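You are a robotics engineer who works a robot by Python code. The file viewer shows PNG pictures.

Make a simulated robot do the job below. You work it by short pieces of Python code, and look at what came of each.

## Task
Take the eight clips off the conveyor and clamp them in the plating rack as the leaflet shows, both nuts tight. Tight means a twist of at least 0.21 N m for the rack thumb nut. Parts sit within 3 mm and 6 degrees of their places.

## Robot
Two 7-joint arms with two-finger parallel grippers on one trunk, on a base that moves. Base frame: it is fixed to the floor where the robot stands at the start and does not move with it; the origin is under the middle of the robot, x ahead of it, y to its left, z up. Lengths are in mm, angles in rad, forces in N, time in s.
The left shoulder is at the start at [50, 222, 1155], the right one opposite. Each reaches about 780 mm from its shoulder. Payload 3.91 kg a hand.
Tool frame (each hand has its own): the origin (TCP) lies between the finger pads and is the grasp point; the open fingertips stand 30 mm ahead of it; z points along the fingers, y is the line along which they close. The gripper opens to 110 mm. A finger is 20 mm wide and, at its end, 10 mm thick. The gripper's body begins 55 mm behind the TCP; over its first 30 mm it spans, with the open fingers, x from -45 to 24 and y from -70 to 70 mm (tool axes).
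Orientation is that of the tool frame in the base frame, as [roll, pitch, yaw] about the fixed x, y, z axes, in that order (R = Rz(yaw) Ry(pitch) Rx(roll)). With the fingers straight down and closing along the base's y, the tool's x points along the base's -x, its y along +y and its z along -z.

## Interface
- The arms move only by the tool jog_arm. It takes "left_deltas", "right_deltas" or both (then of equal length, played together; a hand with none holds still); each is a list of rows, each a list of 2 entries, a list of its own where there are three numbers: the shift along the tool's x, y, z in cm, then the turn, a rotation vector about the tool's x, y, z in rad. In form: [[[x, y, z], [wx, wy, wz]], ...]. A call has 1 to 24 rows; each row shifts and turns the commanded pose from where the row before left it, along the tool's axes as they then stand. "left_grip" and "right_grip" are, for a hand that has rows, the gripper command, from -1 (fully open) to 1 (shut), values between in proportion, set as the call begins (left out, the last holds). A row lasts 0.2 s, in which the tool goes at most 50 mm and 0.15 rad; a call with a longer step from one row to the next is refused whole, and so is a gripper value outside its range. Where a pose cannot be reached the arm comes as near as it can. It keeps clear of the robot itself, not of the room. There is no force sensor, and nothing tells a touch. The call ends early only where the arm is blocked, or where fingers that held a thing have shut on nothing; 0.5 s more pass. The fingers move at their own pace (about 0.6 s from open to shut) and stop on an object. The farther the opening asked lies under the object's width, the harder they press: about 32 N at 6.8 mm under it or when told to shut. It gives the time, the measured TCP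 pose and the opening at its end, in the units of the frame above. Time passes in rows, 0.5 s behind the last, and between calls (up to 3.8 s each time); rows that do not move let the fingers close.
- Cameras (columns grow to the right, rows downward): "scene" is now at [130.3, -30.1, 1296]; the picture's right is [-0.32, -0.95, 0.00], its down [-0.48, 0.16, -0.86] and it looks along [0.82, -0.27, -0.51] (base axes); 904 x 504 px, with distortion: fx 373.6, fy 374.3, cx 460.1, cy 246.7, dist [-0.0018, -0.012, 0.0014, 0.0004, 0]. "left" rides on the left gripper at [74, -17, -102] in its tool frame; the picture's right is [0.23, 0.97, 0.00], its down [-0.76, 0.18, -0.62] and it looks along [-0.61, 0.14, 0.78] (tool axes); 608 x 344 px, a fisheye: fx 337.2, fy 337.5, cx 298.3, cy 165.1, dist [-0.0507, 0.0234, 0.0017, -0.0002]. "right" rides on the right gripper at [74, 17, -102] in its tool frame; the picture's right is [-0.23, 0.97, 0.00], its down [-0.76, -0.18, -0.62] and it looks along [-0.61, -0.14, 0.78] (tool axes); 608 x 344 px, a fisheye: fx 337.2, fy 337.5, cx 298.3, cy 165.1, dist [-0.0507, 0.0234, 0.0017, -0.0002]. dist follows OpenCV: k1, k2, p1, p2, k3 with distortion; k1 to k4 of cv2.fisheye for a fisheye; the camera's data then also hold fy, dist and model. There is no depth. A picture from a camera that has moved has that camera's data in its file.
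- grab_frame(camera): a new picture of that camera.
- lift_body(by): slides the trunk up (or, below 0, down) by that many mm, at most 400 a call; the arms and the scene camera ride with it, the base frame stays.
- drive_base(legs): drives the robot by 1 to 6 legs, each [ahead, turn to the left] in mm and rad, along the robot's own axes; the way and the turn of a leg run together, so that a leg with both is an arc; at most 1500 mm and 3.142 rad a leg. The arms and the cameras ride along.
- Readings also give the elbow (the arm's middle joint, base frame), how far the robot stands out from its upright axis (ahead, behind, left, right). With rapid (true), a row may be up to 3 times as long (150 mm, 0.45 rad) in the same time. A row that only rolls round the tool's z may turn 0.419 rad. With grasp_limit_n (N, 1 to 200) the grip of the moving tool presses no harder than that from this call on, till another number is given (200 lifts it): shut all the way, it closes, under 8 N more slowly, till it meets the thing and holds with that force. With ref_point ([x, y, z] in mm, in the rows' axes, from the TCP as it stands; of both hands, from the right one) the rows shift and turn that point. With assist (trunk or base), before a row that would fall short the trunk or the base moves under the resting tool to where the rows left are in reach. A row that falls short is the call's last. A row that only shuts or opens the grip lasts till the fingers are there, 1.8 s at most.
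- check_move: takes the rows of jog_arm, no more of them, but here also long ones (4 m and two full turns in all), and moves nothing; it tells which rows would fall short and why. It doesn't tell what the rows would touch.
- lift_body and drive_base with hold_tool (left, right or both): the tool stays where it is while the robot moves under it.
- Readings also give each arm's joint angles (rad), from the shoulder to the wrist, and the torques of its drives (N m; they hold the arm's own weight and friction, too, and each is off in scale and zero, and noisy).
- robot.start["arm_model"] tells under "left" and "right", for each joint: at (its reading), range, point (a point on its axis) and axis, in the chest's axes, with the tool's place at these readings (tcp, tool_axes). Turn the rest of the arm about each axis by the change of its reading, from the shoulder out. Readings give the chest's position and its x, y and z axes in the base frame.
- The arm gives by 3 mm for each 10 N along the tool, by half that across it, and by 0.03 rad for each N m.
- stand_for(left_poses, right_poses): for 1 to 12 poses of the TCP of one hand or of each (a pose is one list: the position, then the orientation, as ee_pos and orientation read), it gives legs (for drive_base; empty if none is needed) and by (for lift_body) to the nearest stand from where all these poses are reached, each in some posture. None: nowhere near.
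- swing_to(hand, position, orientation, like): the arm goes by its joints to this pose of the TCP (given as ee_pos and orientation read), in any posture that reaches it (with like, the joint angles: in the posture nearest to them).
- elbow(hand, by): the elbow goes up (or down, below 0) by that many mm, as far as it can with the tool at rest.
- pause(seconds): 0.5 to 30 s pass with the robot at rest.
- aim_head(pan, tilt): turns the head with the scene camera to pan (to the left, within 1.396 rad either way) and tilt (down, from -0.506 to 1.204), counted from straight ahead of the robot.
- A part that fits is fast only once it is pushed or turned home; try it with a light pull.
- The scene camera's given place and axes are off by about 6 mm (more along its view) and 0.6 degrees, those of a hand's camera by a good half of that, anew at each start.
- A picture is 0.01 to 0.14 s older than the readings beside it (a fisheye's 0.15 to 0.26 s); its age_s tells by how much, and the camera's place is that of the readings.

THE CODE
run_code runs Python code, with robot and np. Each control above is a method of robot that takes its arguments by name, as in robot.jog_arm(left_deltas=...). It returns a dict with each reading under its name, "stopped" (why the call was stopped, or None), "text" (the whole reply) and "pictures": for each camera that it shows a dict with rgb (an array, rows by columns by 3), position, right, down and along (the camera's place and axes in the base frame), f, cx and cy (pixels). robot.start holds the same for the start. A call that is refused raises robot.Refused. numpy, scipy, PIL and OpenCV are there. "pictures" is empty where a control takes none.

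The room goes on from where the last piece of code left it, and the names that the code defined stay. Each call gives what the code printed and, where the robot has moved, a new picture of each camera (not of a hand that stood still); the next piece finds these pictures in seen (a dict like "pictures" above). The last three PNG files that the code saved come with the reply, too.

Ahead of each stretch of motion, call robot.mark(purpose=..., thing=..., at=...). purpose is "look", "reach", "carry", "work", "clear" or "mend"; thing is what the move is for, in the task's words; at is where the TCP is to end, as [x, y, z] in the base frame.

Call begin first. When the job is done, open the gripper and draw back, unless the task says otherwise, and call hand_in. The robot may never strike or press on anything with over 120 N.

Request:
begin()

```text
The code runs in /workdir/runs/start0.
time_s: 0.0
left_ee_pos: [461.7, 158.3, 1068.7]
left_orientation: [3.141, 0.001, -3.14]
left_width: 110.4
left_joint angles: [1.634, 0.637, -1.316, 1.639, 1.644, -1.859, 1.021]
left_joint torques: [16.76, 0.38, 7.69, -1.28, -0.03, 0.31, -0.05]
left_elbow: [305.0, 384.2, 1175.8]
right_ee_pos: [271.6, -492.4, 1103.5]
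right_orientation: [3.141, 0.0, 3.14]
right_width: 110.2
right_joint angles: [0.63, 2.086, -0.518, 1.888, 2.014, -1.6, 0.04]
right_joint torques: [1.88, 7.85, 6.13, -2.28, 0.0, -0.14, 0.0]
right_elbow: [-18.9, -484.1, 1274.6]
trunk travel left (down, up): [-397.0, 86.0]
robot x, y, heading: [-2.6, 1.6, -0.002]
stands out: [508.0, 293.0, 452.0, 563.0]
chest position: [-0.2, 0.5, 1154.6]
chest axes: [[1.0, 0.0, 0.0], [0.0, 1.0, 0.0], [0.0, 0.0, 1.0]]
head pan, tilt: [-0.321, 0.534]
at 0 s; pictures: scene, right, left
```

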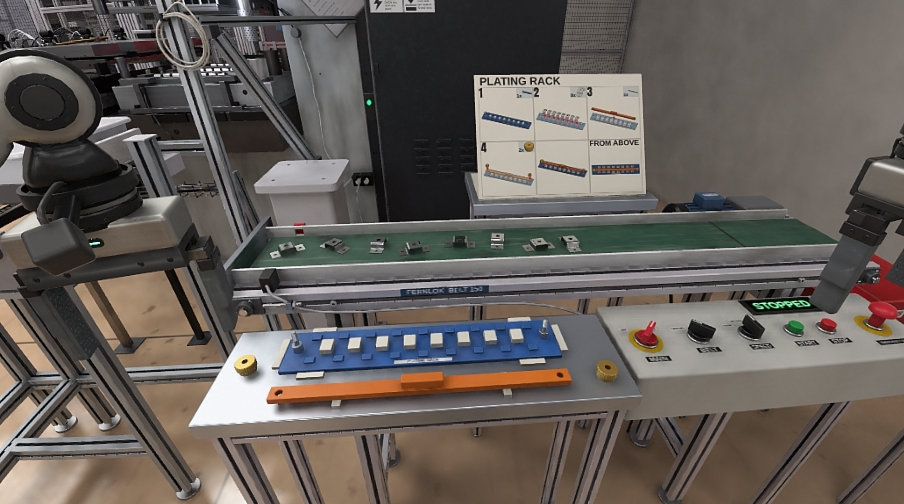

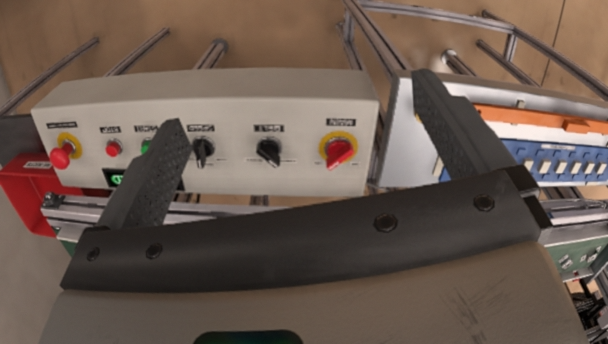

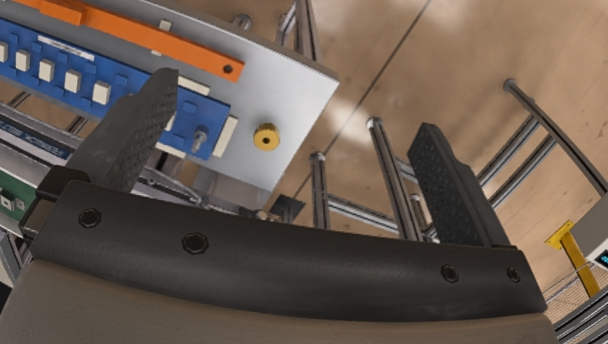

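```python
import numpy as np, cv2
from PIL import Image
print(robot.start.keys())
for k,v in robot.start['pictures'].items():
    print(k,{a:(b if a!='rgb' else b.shape) for a,b in v.items()})
print(robot.start['arm_model'])
def crop(rgb,box,s,name):
    im=Image.fromarray(rgb).crop(box); im=im.resize((int(im.width*s),int(im.height*s)),Image.LANCZOS); im.save(name)
P=robot.start['pictures']['scene']
crop(P['rgb'],(465,65,655,205),7,'a.png')
crop(P['rgb'],(220,300,640,430),4,'b.png')
crop(P['rgb'],(250,210,610,280),5,'c.png')
```

```text
dict_keys(['stopped', 'text', 'time_s', 'left_ee_pos', 'left_orientation', 'left_width', 'left_joint angles', 'left_joint torques', 'left_elbow', 'right_ee_pos', 'right_orientation', 'right_width', 'right_joint angles', 'right_joint torques', 'right_elbow', 'trunk travel left (down, up)', 'robot x, y, heading', 'stands out', 'chest position', 'chest axes', 'head pan, tilt', 'pictures', 'arm_model'])
scene {'position': array([ 130.3,  -30.1, 1296. ]), 'right': array([-0.3163, -0.9486,  0.    ]), 'down': array([-0.4834,  0.1612, -0.8604]), 'along': array([ 0.8162, -0.2722, -0.5096]), 'f': 373.6, 'cx': 460.1, 'cy': 246.7, 'fy': 374.3, 'dist': array([-0.0018, -0.012 ,  0.0014,  0.0004,  0.    ]), 'model': 'radial', 'age_s': 0.032, 'rgb': (504, 904, 3)}
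right {'position': array([ 196.8, -475.4, 1205.3]), 'right': array([ 2.276e-01,  9.737e-01, -8.000e-04]), 'down': array([ 0.7607, -0.1774,  0.6243]), 'along': array([ 0.6078, -0.1426, -0.7811]), 'f': 337.2, 'cx': 298.3, 'cy': 165.1, 'fy': 337.5, 'dist': array([-0.0507,  0.0234,  0.0017, -0.0002]), 'model': 'fisheye', 'age_s': 0.192, 'rgb': (344, 608, 3)}
left {'position': array([ 388.1,  141.3, 1170.4]), 'right': array([-2.283e-01,  9.736e-01,  4.000e-04]), 'down': array([0.7627, 0.1786, 0.6217]), 'along': array([ 0.6052,  0.1423, -0.7833]), 'f': 337.2, 'cx': 298.3, 'cy': 165.1, 'fy': 337.5, 'dist': array([-0.0507,  0.0234,  0.0017, -0.0002]), 'model': 'fisheye', 'age_s': 0.231, 'rgb': (344, 608, 3)}
{'left': {'at': [1.6338, 0.6367, -1.31545, 1.63817, 1.64445, -1.8586, 1.02032], 'range': [[-1.15192, 2.96706], [-0.40143, 2.56563], [-2.56563, 2.56563], [0.03491, 2.51327], [-2.86234, 2.86234], [-2.00713, 2.00713], [-3.00197, 3.00197]], 'point': [[50.0, 157.8, 0.0], [50.0, 222.2, 0.0], [121.6, 275.3, 4.5], [300.0, 383.6, 20.8], [363.1, 319.2, 48.4], [461.6, 159.4, 104.1], [461.6, 159.3, 49.1]], 'axis': [[0.0, -1.0, 0.0], [-0.0629, 0.0, 0.998], [-0.8024, -0.5946, -0.0506], [0.2108, -0.2031, -0.9562], [-0.5029, 0.8163, -0.2843], [-0.8515, -0.5244, 0.0007], [0.0004, 0.0007, 1.0]], 'slides': [False, False, False, False, False, False, False], 'tcp': [461.5, 159.2, -85.9], 'tool_axes': [[-1.0, -0.0015, 0.0004], [-0.0015, 1.0, -0.0007], [-0.0004, -0.0007, -1.0]]}, 'right': {'at': [0.63006, 2.08549, -0.51854, 1.88845, 2.01359, -1.60134, 0.04014], 'range': [[-1.15192, 2.96706], [-0.40143, 2.56563], [-2.56563, 2.56563], [0.03491, 2.51327], [-2.86234, 2.86234], [-2.00713, 2.00713], [-3.00197, 3.00197]], 'point': [[50.0, -157.8, 0.0], [50.0, -222.2, 0.0], [24.1, -300.0, 35.5], [-17.2, -486.2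, 121.6], [75.3, -500.5, 133.0], [270.9, -492.7, 139.1], [270.9, -492.7, 84.1]], 'axis': [[0.0, -1.0, 0.0], [-0.808, 0.0, -0.5892], [-0.29, -0.8704, 0.3977], [-0.045, 0.4275, 0.9029], [0.9987, 0.0401, 0.0308], [0.0401, -0.9992, 0.0005], [0.0003, -0.0005, -1.0]], 'slides': [False, False, False, False, False, False, False], 'tcp': [271.0, -492.8, -50.9], 'tool_axes': [[-1.0, 0.0, -0.0003], [0.0, 1.0, -0.0005], [0.0003, -0.0005, -1.0]]}}
at 0 s; pictures: a.png, b.png, c.png
```

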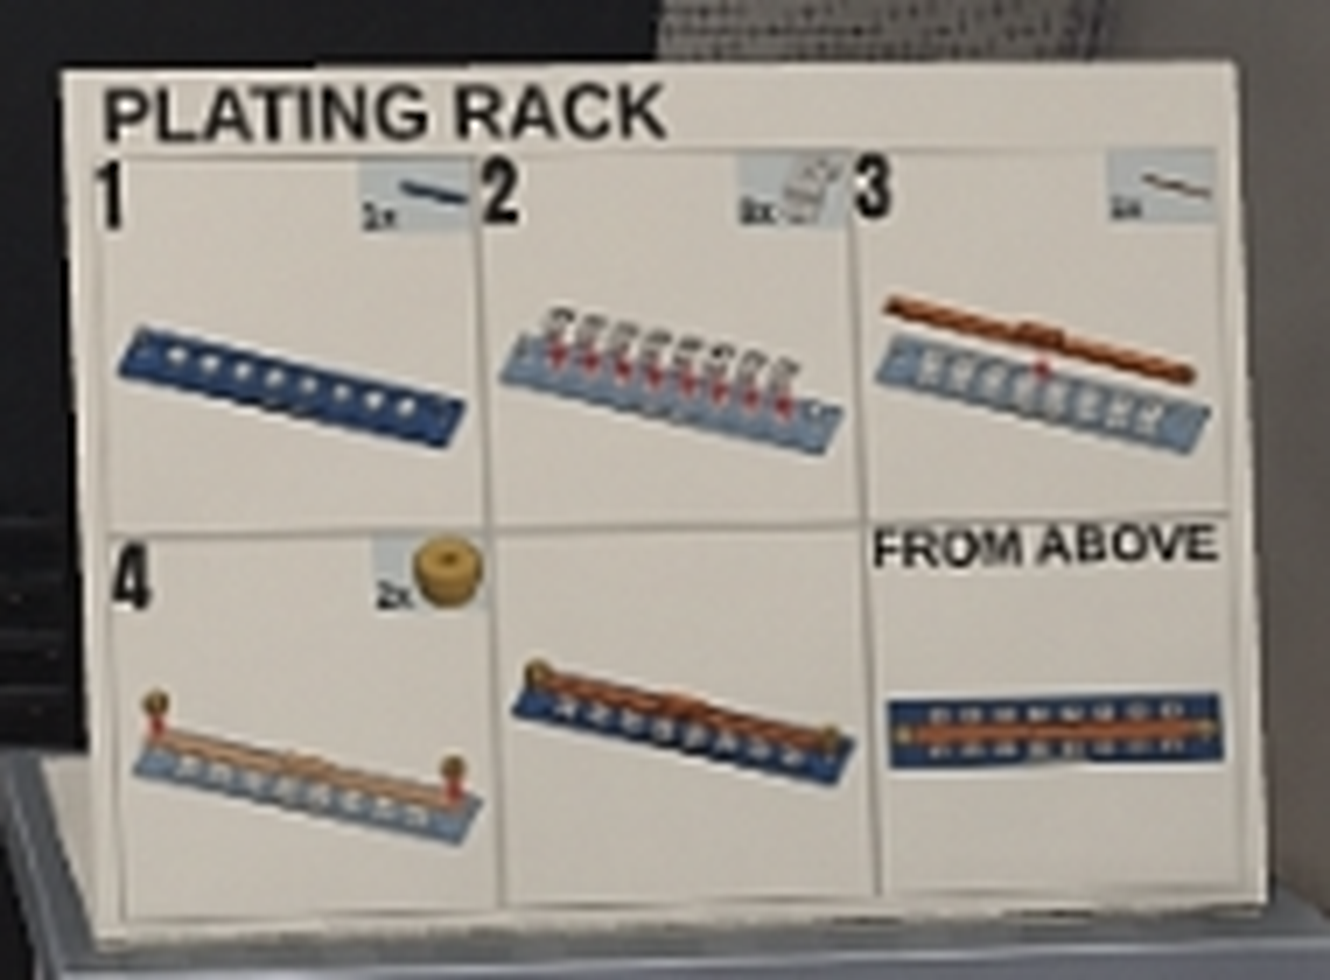

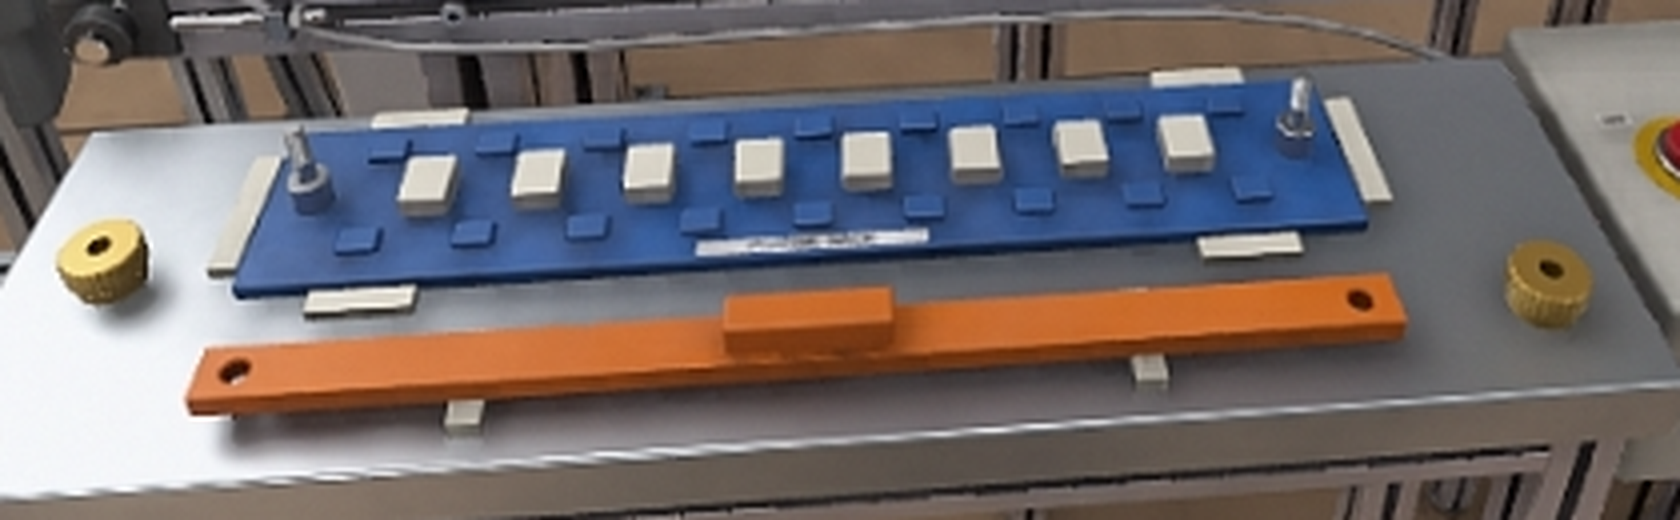

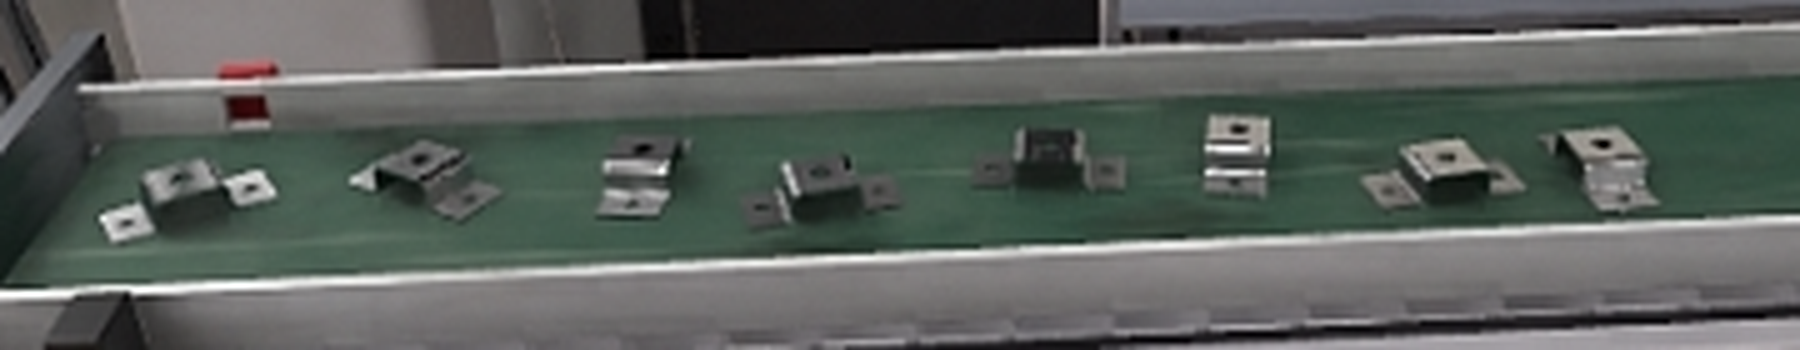

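```python
S0=robot.start['pictures']
crop(S0['left']['rgb'],(0,0,360,240),4,'a.png')
crop(S0['right']['rgb'],(380,60,608,300),5,'b.png')
import inspect
print([m for m in dir(robot) if not m.startswith('_')])
r=robot.grab_frame(camera='scene'); print(r.keys()); print(r['text'])
```

```text
['Refused', 'start']
dict_keys(['stopped', 'text', 'taken', 'pictures'])
taken
at 0 s; pictures: a.png, b.png
```

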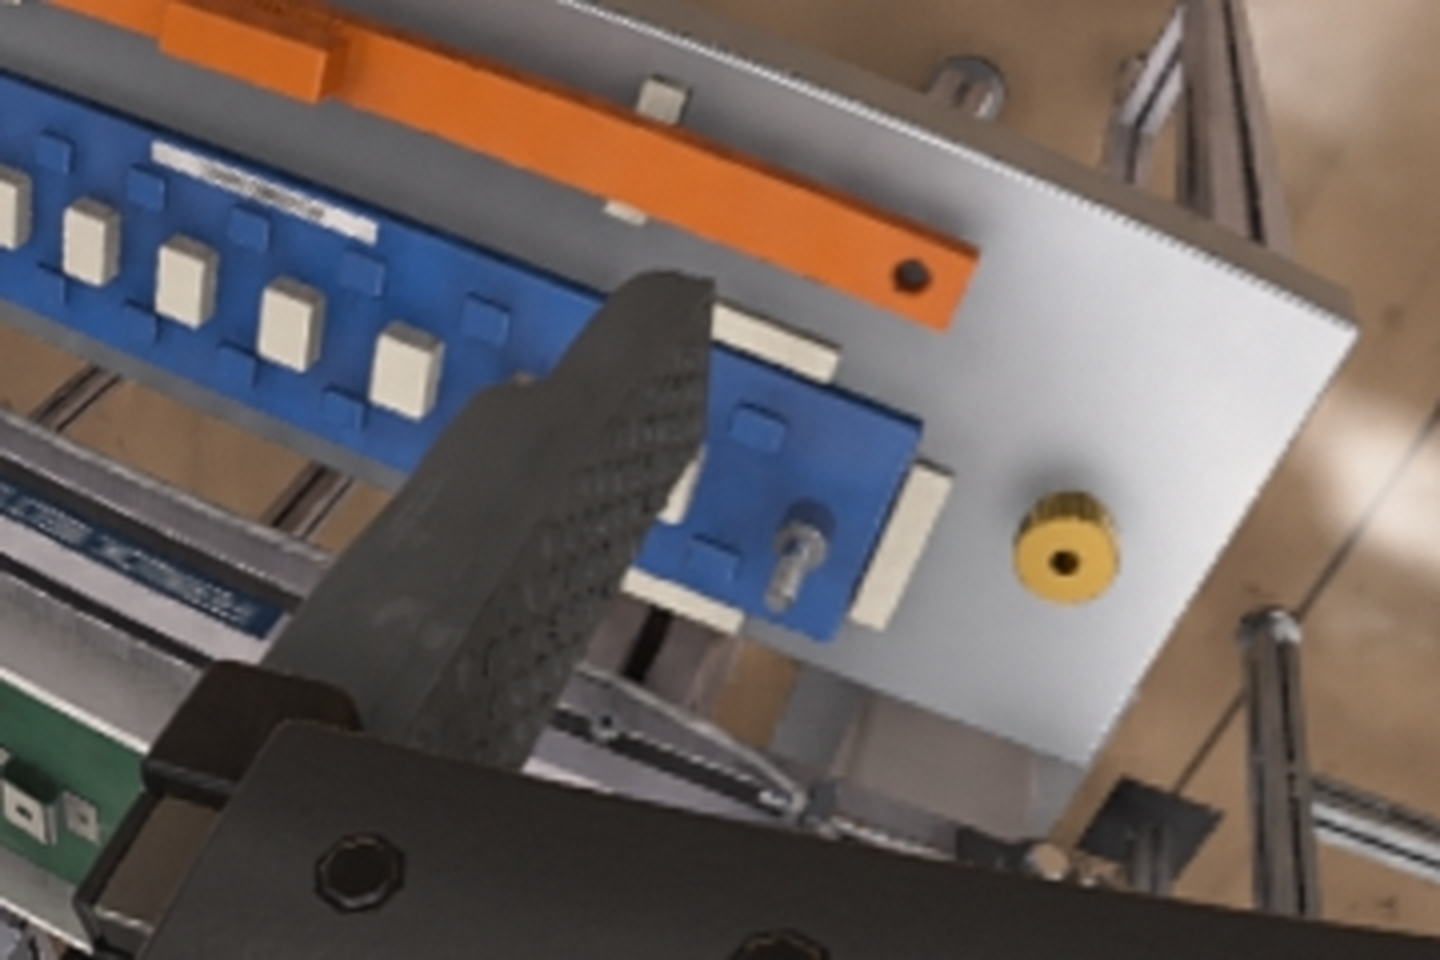

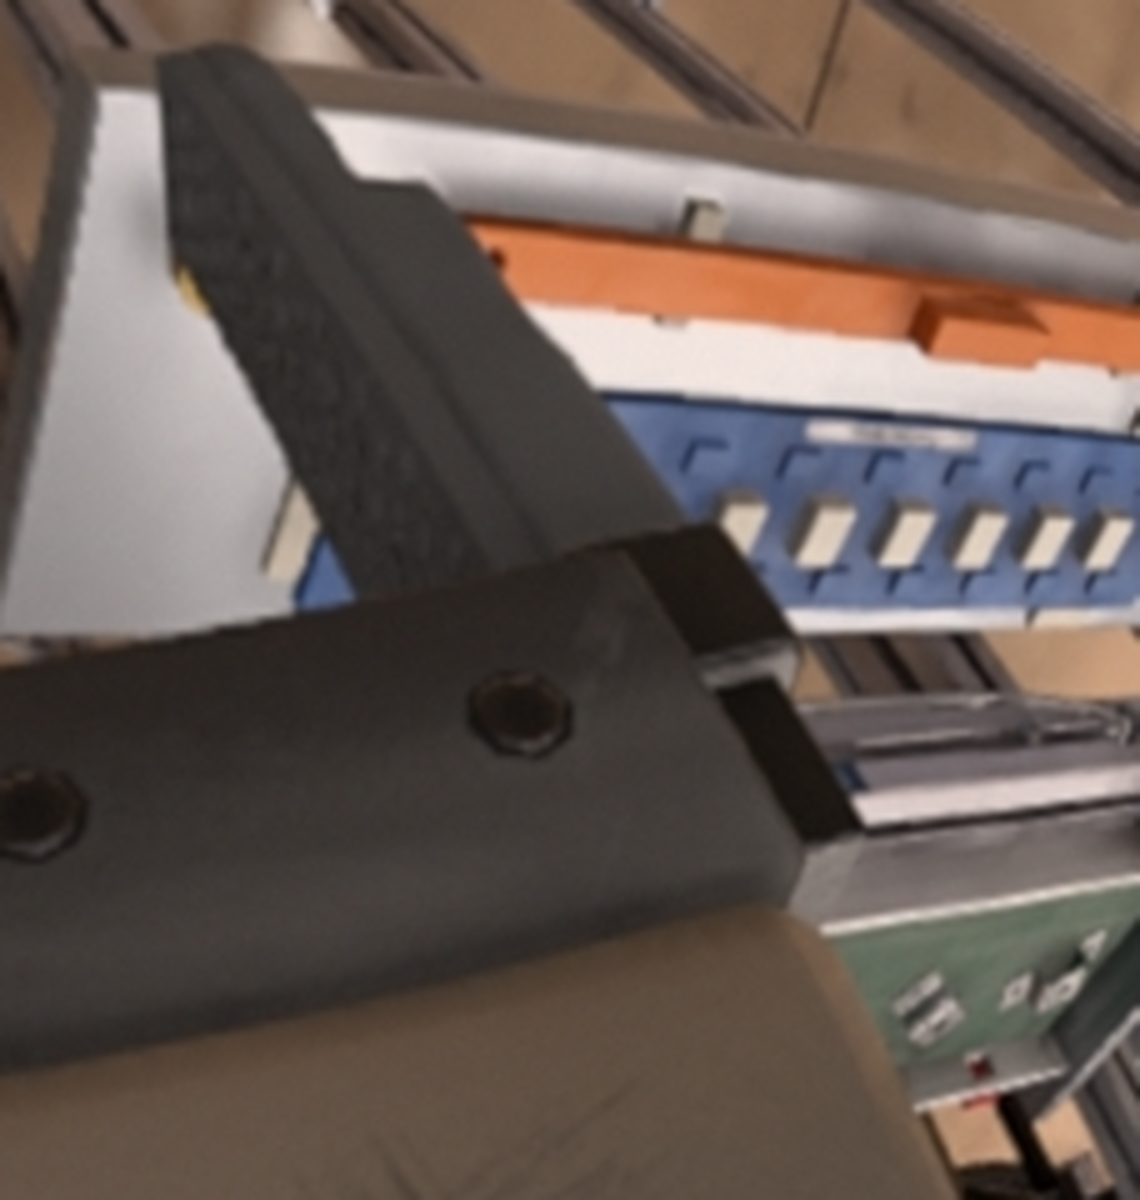

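```python
from scipy.spatial.transform import Rotation as Rot
from scipy.optimize import least_squares
np.set_printoptions(precision=3,suppress=True,linewidth=160)
def Kof(P): return np.array([[P['f'],0,P['cx']],[0,P['fy'],P['cy']],[0,0,1.]])
def Rof(P):
    R=np.array([P['right'],P['down'],P['along']]).T
    u,s,vt=np.linalg.svd(R); return u@vt
def ray(P,uv):
    uv=np.array(uv,float).reshape(-1,1,2)
    if P['model']=='fisheye': n=cv2.fisheye.undistortPoints(uv,Kof(P),np.array(P['dist'],float))
    else: n=cv2.undistortPoints(uv,Kof(P),np.array(P['dist'],float))
    n=n.reshape(-1,2); d=np.c_[n,np.ones(len(n))]@Rof(P).T
    return d/np.linalg.norm(d,axis=1,keepdims=True)
def proj(P,X):
    X=np.array(X,float).reshape(-1,3); c=(X-P['position'])@Rof(P)
    x=c[:,0]/c[:,2]; y=c[:,1]/c[:,2]; k=P['dist']
    if P['model']=='fisheye':
        r=np.hypot(c[:,0],c[:,1])+1e-12; th=np.arctan2(r,c[:,2]); td=th*(1+k[0]*th**2+k[1]*th**4+k[2]*th**6+k[3]*th**8)
        x=c[:,0]/r*td; y=c[:,1]/r*td
    else:
        r2=x*x+y*y; f=1+k[0]*r2+k[1]*r2**2+k[4]*r2**3
        x,y=x*f+2*k[2]*x*y+k[3]*(r2+2*x*x), y*f+k[2]*(r2+2*y*y)+2*k[3]*x*y
    return np.c_[P['f']*x+P['cx'],P['fy']*y+P['cy']]
def onz(P,uv,z):
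    d=ray(P,uv); t=(z-P['position'][2])/d[:,2]; return P['position']+d*t[:,None]
def tri(obs):
    A=np.zeros((3,3));b=np.zeros(3)
    for P,uv in obs:
        d=ray(P,uv)[0]; M=np.eye(3)-np.outer(d,d); A+=M; b+=M@P['position']
    X=np.linalg.solve(A,b)
    return X,[float(np.linalg.norm(np.cross(X-P['position'],ray(P,uv)[0]))) for P,uv in obs]
def uc(box,s,p): return (box[0]+(p[0]+.5)/s-.5, box[1]+(p[1]+.5)/s-.5)
sc=lambda p:uc((220,300),4,p); lf=lambda p:uc((0,0),4,p); rt=lambda p:uc((380,60),5,p); cc=lambda p:uc((250,210),5,p)
Ps,Pl,Pr=S0['scene'],S0['left'],S0['right']
print('nutL',tri([(Ps,sc((99,244))),(Pl,lf((1064,562)))]))
print('holeL',tri([(Ps,sc((234,371))),(Pl,lf((911,275)))]))
print('studL',tri([(Ps,sc((294,132))),(Pl,lf((778,603)))]))
print('rack corner',tri([(Ps,sc((233,290))),(Pl,lf((921,428)))]))
print('table corner',tri([(Ps,(189,426)),(Pl,lf((1358,330)))]))
sads=[(430,177),(540,171),(649,165),(759,160),(867,154),(975,147),(1081,141),(1186,136)]
sl={2:(402,378),3:(286,333),4:(182,290),5:(87,249)}
sr={2:(1107,543),3:(1045,543),4:(978,543),5:(905,540),6:(826,537)}
for i in range(2,7):
    o=[(Ps,sc(sads[i]))]
    if i in sl:o.append((Pl,lf(sl[i])))
    print(i,tri(o+[(Pr,rt(sr[i]))]), tri(o) if len(o)>1 else '')
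clips=[(180,177),(422,159),(643,148),(820,172),(1047,143),(1238,129),(1446,157),(1602,144)]
print('clip1',tri([(Ps,cc(clips[0])),(Pr,rt((1062,990)))]))
print('clip2',tri([(Ps,cc(clips[1])),(Pr,rt((935,1020)))]))
for i in range(8): print(i,tri([(Ps,cc(clips[i])),(Pl,lf((25,813)))]))
```

```text
nutL (array([597.536, 151.605, 869.958]), [3.0921505440457127, 3.092150544045782])
holeL (array([522.419,  99.737, 869.601]), [3.0263288780929387, 3.026328878092942])
studL (array([611.206,  78.771, 892.134]), [2.1422709117229934, 2.1422709117229224])
rack corner (array([572.089, 106.598, 856.88 ]), [3.136972665164379, 3.136972665164422])
table corner (array([519.651, 212.423, 852.336]), [3.294258202140231, 3.294258202140266])
2 (array([554.052, -36.449, 897.752]), [12.676038995264825, 9.13734960222437, 7.167267577548879]) (array([577.186, -48.275, 866.229]), [2.816093426016918, 2.8160934260168964])
3 (array([544.754, -75.098, 897.536]), [13.376731427986215, 9.630608060999664, 7.759118131922816]) (array([567.246, -90.426, 865.766]), [2.283530325222197, 2.2835303252219195])
4 (array([ 535.204, -113.298,  897.602]), [14.00128575431094, 10.25494097301295, 8.283549902360756]) (array([ 556.908, -131.985,  865.688]), [2.3047990492796457, 2.3047990492797905])
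5 (array([ 524.894, -151.511,  898.039]), [14.593968744087006, 11.00010298792283, 8.492953791958321]) (array([ 546.149, -173.738,  865.982]), [2.7178859874249346, 2.7178859874251535])
6 (array([ 496.977, -196.71 ,  916.409]), [4.103910538781377, 4.103910538781362]) 
clip1 (array([860.581,  98.693, 915.614]), [1.3231335127202513, 1.3231335127206472])
clip2 (array([846.825,   5.356, 912.458]), [0.3758695469417216, 0.3758695469415288])
0 (array([ 493.134,   34.608, 1102.897]), [3.0099008199264357, 3.009900819926466])
1 (array([ 536.373,   -9.504, 1074.583]), [3.8127190080411104, 3.812719008041269])
2 (array([ 589.889,  -64.354, 1038.674]), [4.079231356998262, 4.0792313569981875])
3 (array([ 645.394, -123.19 ,  995.195]), [0.8669066721963848, 0.8669066721964825])
4 (array([ 757.235, -236.911,  922.807]), [1.9063565509337137, 1.906356550934083])
5 (array([ 908.563, -391.863,  821.693]), [3.0148955489774067, 3.014895548976982])
6 (array([1199.45 , -697.079,  607.955]), [10.976744096490686, 10.976744096490448])
7 (array([ 1692.244, -1205.247,   269.946]), [14.635386279974698, 14.635386279974975])
at 0 s; pictures: none, as the robot has not moved
```

```python
sr={0:(1107,543),1:(1045,543),2:(978,543),3:(905,540),4:(826,537)}
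for i in range(0,5):
    o=[(Ps,sc(sads[i]))]
    if i in sl:o.append((Pl,lf(sl[i])))
    print(i,tri(o+[(Pr,rt(sr[i]))]))
C0=np.array([onz(Ps,cc(c),914)[0] for c in clips]); print(C0)
SD=np.array([onz(Ps,sc(c),866)[0] for c in sads]); print(SD)
d=SD[0]-SD[-1]; th=np.arctan2(d[1],d[0])-np.pi/2; print(th,np.degrees(th),np.linalg.norm(d)/7)
U=np.array([np.cos(th),np.sin(th),0]);V=np.array([-np.sin(th),np.cos(th),0]);Z=np.array([0,0,1.])
W=np.array([U,V,Z])
print(C0@W.T); print(SD@W.T)
for n,p,z in [('nutL',sc((99,244)),870),('nutR',sc((1551,268)),870),('hL',sc((234,371)),870),('hR',sc((1359,299)),870),('sL',sc((294,132)),892),('sR',sc((1302,80)),892),('tFL',(189,426),852),('tFR',(641,395),852),('tBL',(243,333),852),('tBR',(595,315),852)]:
    X=onz(Ps,p,z)[0]; print(n,X,W@X)
def ori(yaw): return [np.pi,0,np.pi+yaw]
try:
    r=robot.stand_for(left_poses=[list(C0[i]+[0,0,20])+ori(th) for i in range(4)]+[list(SD[0]+[0,0,20])+ori(th)],right_poses=[list(C0[i]+[0,0,20])+ori(th) for i in range(4,8)]+[list(SD[7]+[0,0,20])+ori(th)])
    print(r['text'])
except Exception as e: print(e)
```

```text
0 (array([608.586,  33.968, 858.909]), [0.6346769848911259, 0.6346769848912234])
1 (array([599.576,  -7.932, 857.574]), [0.5760097772702805, 0.576009777270302])
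2 (array([584.539, -51.738, 858.736]), [3.385068498150274, 4.768248599723028, 2.697838893252651])
3 (array([573.651, -94.424, 858.778]), [3.2853247689474494, 4.019182855269938, 2.2897669389455166])
4 (array([ 562.646, -136.509,  859.01 ]), [3.415581800311, 3.8313552814595093, 2.054996631526754])
[[ 860.831   98.998  914.   ]
 [ 844.735    5.204  914.   ]
 [ 825.042  -82.382  914.   ]
 [ 782.264 -147.921  914.   ]
 [ 775.839 -242.946  914.   ]
 [ 761.759 -323.356  914.   ]
 [ 712.789 -395.192  914.   ]
 [ 702.009 -462.278  914.   ]]
[[ 601.752   32.968  866.   ]
 [ 591.385   -8.362  866.   ]
 [ 581.047  -49.666  866.   ]
 [ 569.948  -91.602  866.   ]
 [ 559.554 -133.244  866.   ]
 [ 549.597 -175.458  866.   ]
 [ 539.265 -217.164  866.   ]
 [ 528.447 -258.641  866.   ]]
-0.24627745700993842 -14.110658875884042 42.95446897094566
[[ 810.721  305.877  914.   ]
 [ 817.978  210.99   914.   ]
 [ 820.232  121.246  914.   ]
 [ 794.723   47.254  914.   ]
 [ 811.658  -46.47   914.   ]
 [ 817.607 -127.886  914.   ]
 [ 787.628 -209.493  914.   ]
 [ 793.529 -277.183  914.   ]]
[[ 575.558  178.677  866.   ]
 [ 575.579  136.067  866.   ]
 [ 575.623   93.489  866.   ]
 [ 575.083   50.113  866.   ]
 [ 575.155    7.193  866.   ]
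 [ 575.79   -36.175  866.   ]
 [ 575.937  -79.141  866.   ]
 [ 575.558 -122.004  866.   ]]
nutL [600.766 150.017 870.   ] [546.066 291.955 870.   ]
nutR [ 421.634 -352.718  870.   ] [ 494.903 -239.283  870.   ]
hL [524.933  97.832 870.   ] [485.243 222.856 870.   ]
hR [ 431.475 -279.08   870.   ] [ 486.494 -165.468  870.   ]
sL [614.226  78.058 892.   ] [576.663 225.448 892.   ]
sR [ 518.281 -302.544  892.   ] [ 576.402 -167.06   892.   ]
tFL [521.823 209.893 852.   ] [454.906 330.778 852.   ]
tFR [ 376.463 -378.883  852.   ] [ 457.474 -275.671  852.   ]
tBL [687.878 169.145 852.   ] [625.885 331.743 852.   ]
tBR [ 539.378 -420.034  852.   ] [ 625.506 -275.862  852.   ]
legs: None
by: None
at 0 s; pictures: scene
```

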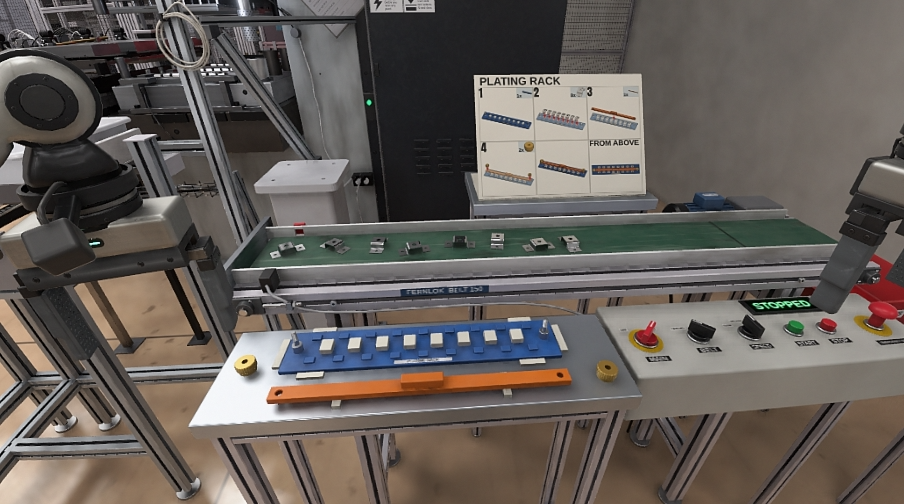

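```python
AM=robot.start['arm_model']
def fk(h,q,allp=False):
    m=AM[h]; R=np.eye(3); t=np.zeros(3); pts=[]
    for i in range(7):
        p=np.array(m['point'][i]); a=np.array(m['axis'][i]); a=a/np.linalg.norm(a)
        pts.append(R@p+t)
        Ri=Rot.from_rotvec(a*(q[i]-m['at'][i])).as_matrix()
        t=t+R@(p-Ri@p); R=R@Ri
    p=R@np.array(m['tcp'])+t; T=R@np.array(m['tool_axes']).T
    return (p,T,pts) if allp else (p,T)
for h in AM:
    p=np.array(AM[h]['point']); print(np.linalg.norm(p[3]-p[1]),np.linalg.norm(p[5]-p[3]))
    for q4 in [0.035,0.2,0.4,0.6,0.8,1.0]:
        q=list(AM[h]['at']); q[3]=q4; pts=fk(h,q,True)[2]; print(q4,np.linalg.norm(pts[5]-pts[1]))
for i in range(8):
    h='left' if i<4 else 'right'
    r=robot.stand_for(**{h+'_poses':[list(C0[i]+[0,0,20])+ori(th)]}); print(i,r['text'].replace('\n',' '))
for i in [0,3,4,7]:
    h='left' if i<4 else 'right'
    r=robot.stand_for(**{h+'_poses':[list(SD[i]+[0,0,20])+ori(th)]}); print(i,r['text'].replace('\n',' '))
```

```text
298.2995139117729 288.6504633635637
0.035 586.1945741468006
0.2 586.654173113352
0.4 581.864302608103
0.6 571.2622675472695
0.8 554.9540931392665
1.0 533.10288299819
298.3259961853811 288.70419117151727
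0.035 586.2744224876998
0.2 586.734498514621
0.4 581.9444652944262
0.6 571.3414571296155
0.8 555.0315084084574
1.0 533.177739556231
0 legs: [[150.0, 0.0], [0.0, -1.047]] by: 0.0
1 legs: [[150.0, 0.0], [0.0, -1.047]] by: 0.0
2 legs: [[150.0, 0.0], [0.0, -1.047]] by: 0.0
3 legs: [[150.0, 0.0], [0.0, -1.047]] by: 0.0
4 legs: [[150.0, 0.0], [0.0, 0.524]] by: 0.0
5 legs: [[150.0, 0.0], [0.0, 0.524]] by: 0.0
6 legs: [[150.0, 0.0], [0.0, 0.524]] by: 0.0
7 legs: [[0.0, -1.25], [237.2, 0.0], [0.0, 1.773]] by: 0.0
0 legs: [[150.0, 0.0]] by: 0.0
3 legs: [[0.0, -0.785], [106.1, 0.0], [0.0, 0.524]] by: 0.0
4 legs: [[75.0, 0.0]] by: 0.0
7 legs: [[75.0, 0.0]] by: 0.0
at 0 s; pictures: scene
```

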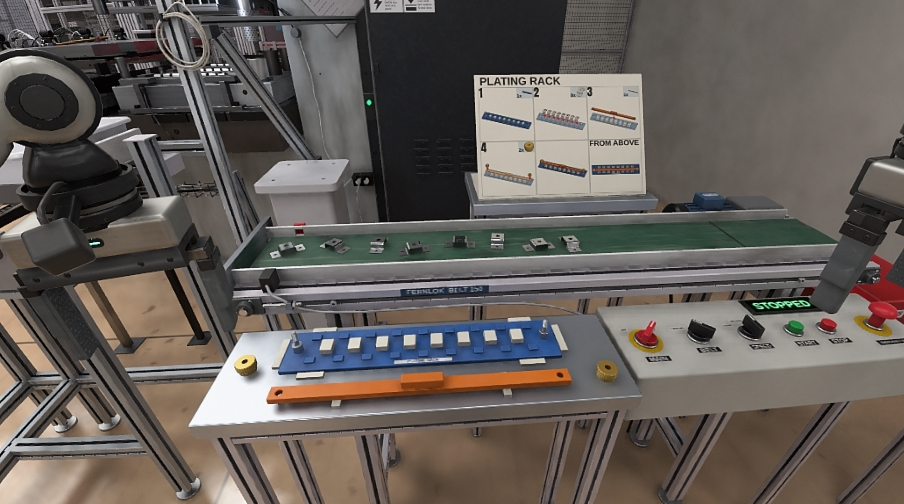

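```python
robot.mark(purpose='look',thing='plating rack and the floor ahead of the base',at=robot.start['left_ee_pos'])
r=robot.aim_head(pan=0.0,tilt=1.0); print(r['text'])
S1=robot.grab_frame(camera='scene')['pictures']['scene']
crop(S1['rgb'],(0,0,904,504),2,'a.png')
```

```text
time_s: 1.3
left_ee_pos: [461.7, 158.4, 1068.7]
left_orientation: [3.141, 0.001, -3.14]
left_width: 110.4
left_joint angles: [1.634, 0.637, -1.316, 1.639, 1.644, -1.859, 1.021]
left_joint torques: [16.68, 0.26, 7.71, -1.51, -0.02, 0.36, -0.05]
left_elbow: [305.0, 384.2, 1175.8]
right_ee_pos: [271.6, -492.4, 1103.5]
right_orientation: [3.141, 0.0, 3.14]
right_width: 110.2
right_joint angles: [0.63, 2.086, -0.518, 1.888, 2.014, -1.6, 0.04]
right_joint torques: [1.7, 8.01, 6.0, -2.23, 0.01, -0.14, 0.05]
right_elbow: [-18.9, -484.1, 1274.6]
trunk travel left (down, up): [-397.0, 86.0]
robot x, y, heading: [-2.6, 1.6, -0.002]
stands out: [508.0, 293.0, 452.0, 563.0]
chest position: [-0.2, 0.5, 1154.6]
chest axes: [[1.0, 0.0, 0.0], [0.0, 1.0, 0.0], [0.0, 0.0, 1.0]]
head pan, tilt: [0.0, 1.0]
at 1 s; pictures: scene, a.png
```

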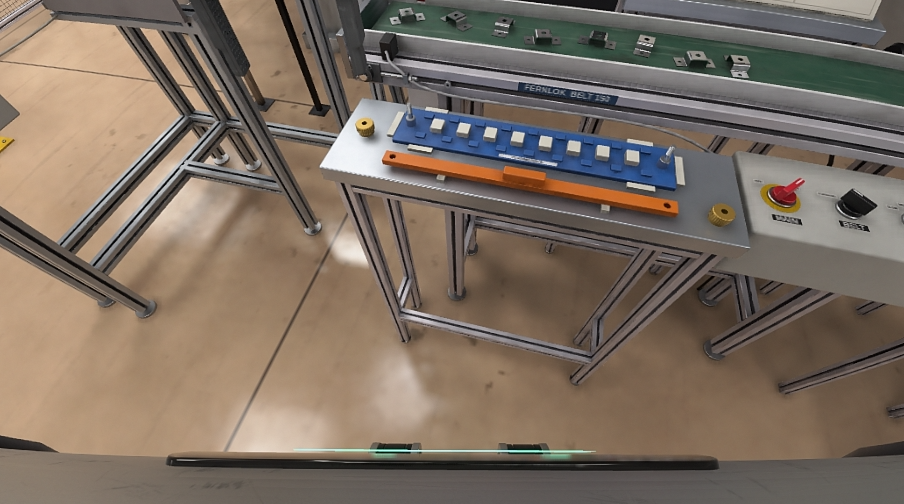

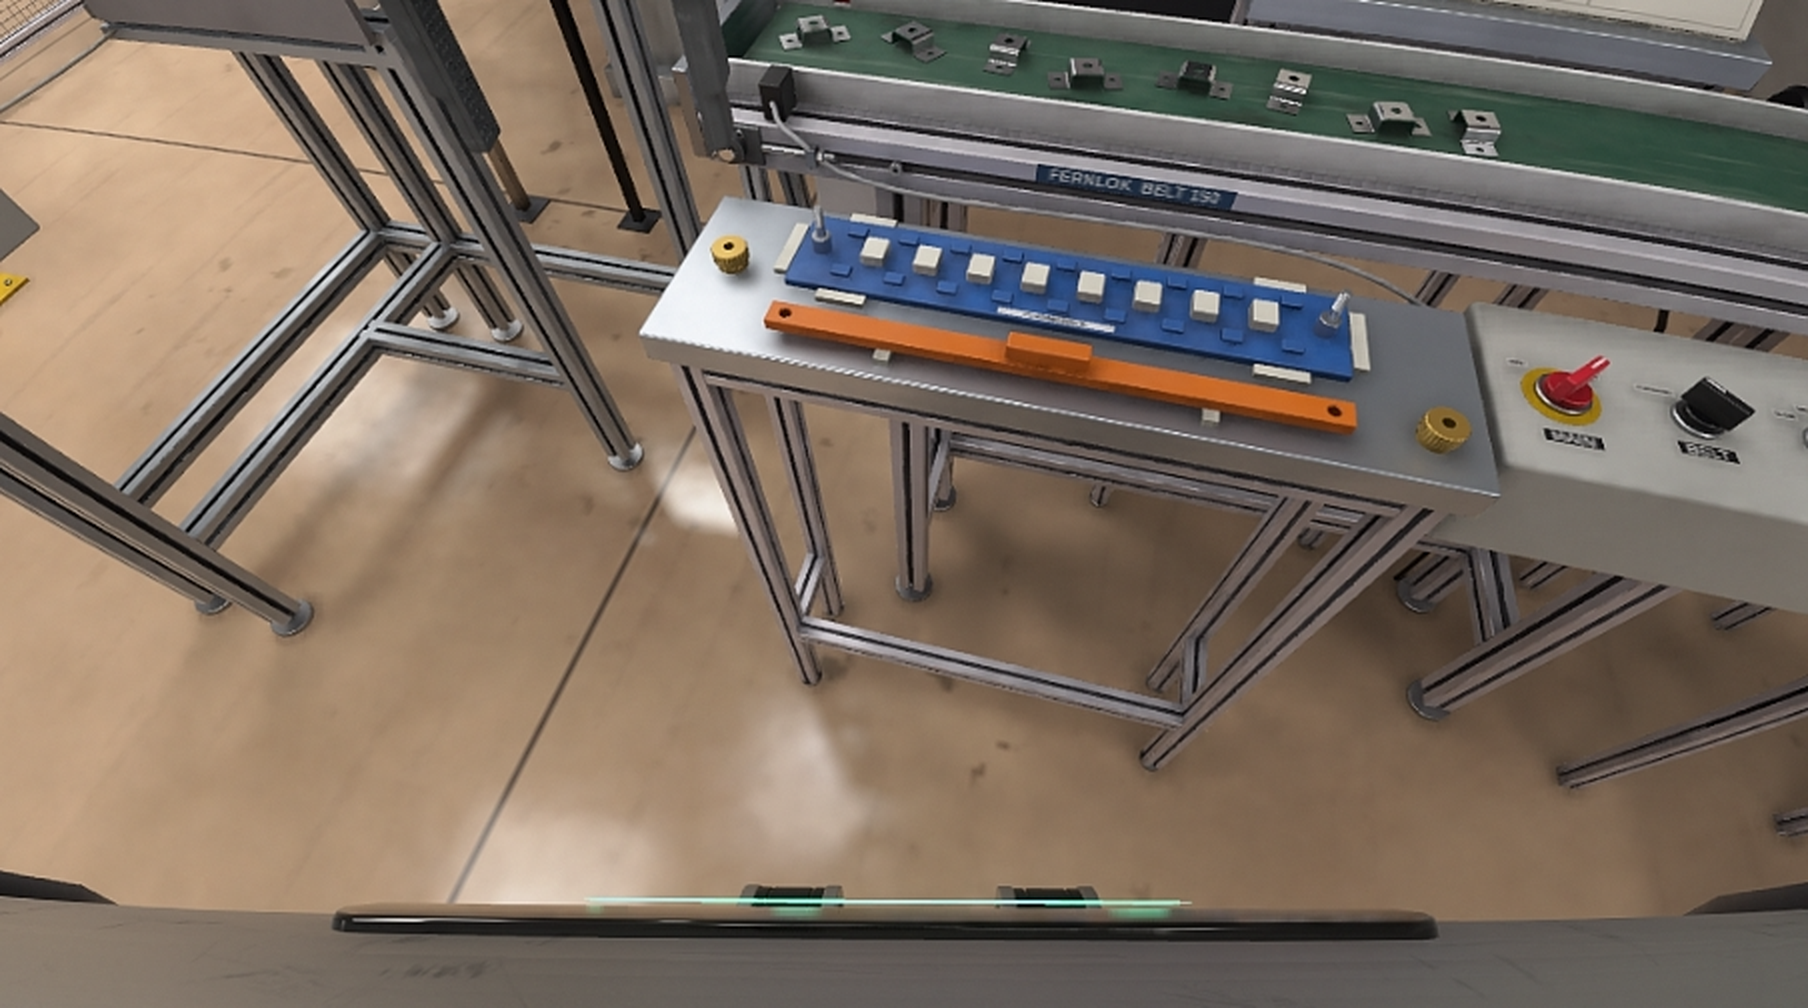

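```python
print({a:b for a,b in S1.items() if a!='rgb'})
for z in [0,50,100,200,300,500,850]:
    print(z,onz(S1,[(395,442),(523,443),(460,452),(100,452)],z).round(0).tolist())
for p in [(406,341),(574,383),(781,391),(713,353),(456,296),(313,230),(146,311)]:
    X=onz(S1,p,0)[0]; print(X,W@X)
crop(S1['rgb'],(340,420,580,480),7,'a.png')
```

```text
{'position': array([ 112.9,   -0. , 1256.2]), 'right': array([ 0., -1.,  0.]), 'down': array([-0.841,  0.   , -0.541]), 'along': array([ 0.541,  0.   , -0.841]), 'f': 373.6, 'cx': 460.1, 'cy': 246.7, 'fy': 374.3, 'dist': array([-0.002, -0.012,  0.001,  0.   ,  0.   ]), 'model': 'radial', 'age_s': 0.045}
0 [[227.0, 195.0, 0.0], [225.0, -188.0, 0.0], [201.0, 0.0, 0.0], [191.0, 1083.0, 0.0]]
50 [[223.0, 187.0, 50.0], [220.0, -180.0, 50.0], [197.0, 0.0, 50.0], [188.0, 1040.0, 50.0]]
100 [[218.0, 180.0, 100.0], [216.0, -173.0, 100.0], [194.0, 0.0, 100.0], [185.0, 997.0, 100.0]]
200 [[209.0, 164.0, 200.0], [207.0, -158.0, 200.0], [187.0, 0.0, 200.0], [178.0, 910.0, 200.0]]
300 [[200.0, 148.0, 300.0], [198.0, -143.0, 300.0], [180.0, 0.0, 300.0], [172.0, 824.0, 300.0]]
500 [[182.0, 117.0, 500.0], [180.0, -113.0, 500.0], [166.0, 0.0, 500.0], [160.0, 652.0, 500.0]]
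850 [[150.0, 63.0, 850.0], [149.0, -61.0, 850.0], [141.0, 0.0, 850.0], [138.0, 350.0, 850.0]]
[535.831 186.111   0.   ] [474.29  311.128   0.   ]
[ 397.108 -368.805    0.   ] [ 475.039 -260.864    0.   ]
[  369.187 -1036.187     0.   ] [ 610.665 -914.916    0.   ]
[ 493.961 -857.216    0.   ] [ 688.042 -710.925    0.   ]
[705.014  15.115   0.   ] [680.057 186.538   0.   ]
[1002.552  606.195    0.   ] [824.514 832.322   0.   ]
[ 645.301 1140.279    0.   ] [ 347.835 1263.195    0.   ]
at 1 s; pictures: a.png
```

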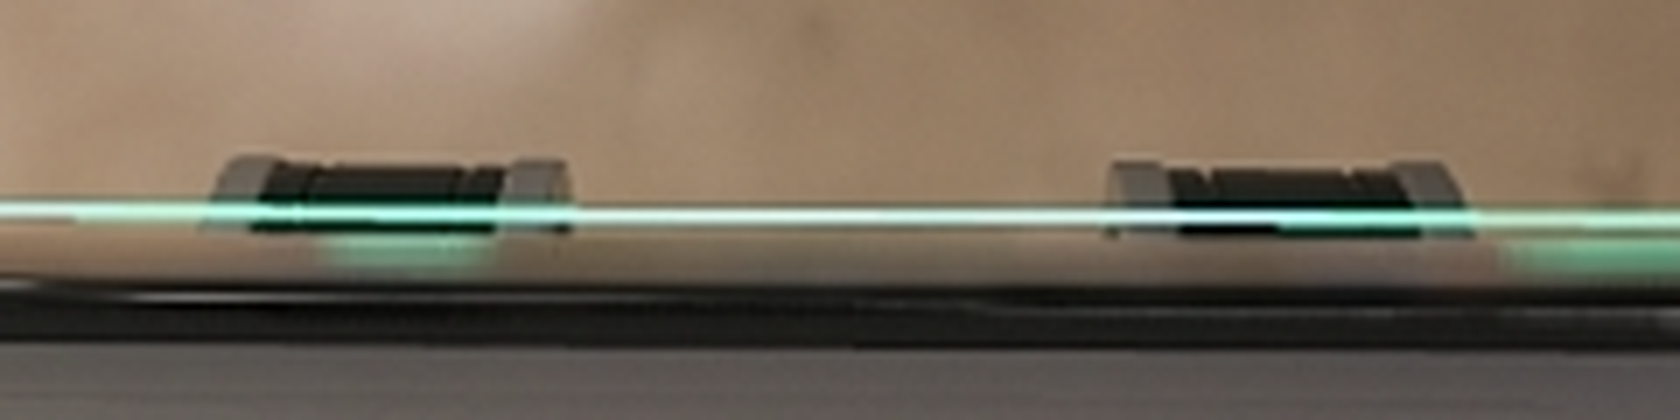

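```python
robot.mark(purpose='reach',thing='clips on the conveyor',at=[716,13,1069])
r=robot.drive_base(legs=[[234,-0.244]]); print(r['text']); last=r
S2={c:robot.grab_frame(camera=c)['pictures'][c] for c in ['scene','left','right']}
crop(S2['scene']['rgb'],(150,50,750,450),3,'a.png')
crop(S2['left']['rgb'],(0,0,608,344),3,'b.png')
```

```text
time_s: 7.2
left_ee_pos: [650.3, 59.2, 1068.6]
left_orientation: [-3.14, 0.003, 2.963]
left_width: 110.4
left_joint angles: [1.634, 0.637, -1.316, 1.639, 1.644, -1.859, 1.021]
left_joint torques: [16.73, 0.5, 7.75, -1.39, -0.04, 0.34, -0.04]
left_elbow: [531.7, 306.6, 1173.9]
right_ee_pos: [346.0, -548.9, 1103.1]
right_orientation: [-3.14, 0.0, 2.961]
right_width: 110.2
right_joint angles: [0.63, 2.086, -0.518, 1.888, 2.014, -1.6, 0.04]
right_joint torques: [1.87, 7.62, 5.96, -2.29, -0.01, -0.13, -0.02]
right_elbow: [65.1, -490.5, 1276.3]
trunk travel left (down, up): [-397.0, 86.0]
robot x, y, heading: [164.0, -11.9, -0.178]
stands out: [508.0, 293.0, 452.0, 563.0]
chest position: [168.2, -14.9, 1154.7]
chest axes: [[0.9838, -0.179, 0.0], [0.179, 0.9838, 0.0], [0.0, 0.0, 1.0]]
head pan, tilt: [0.0, 1.0]
stopped in leg 1: the robot was blocked (the scanner: something stands in the base's way); the commanded pose is now the measured one
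at 7 s; pictures: scene, right, left, a.png, b.png
```

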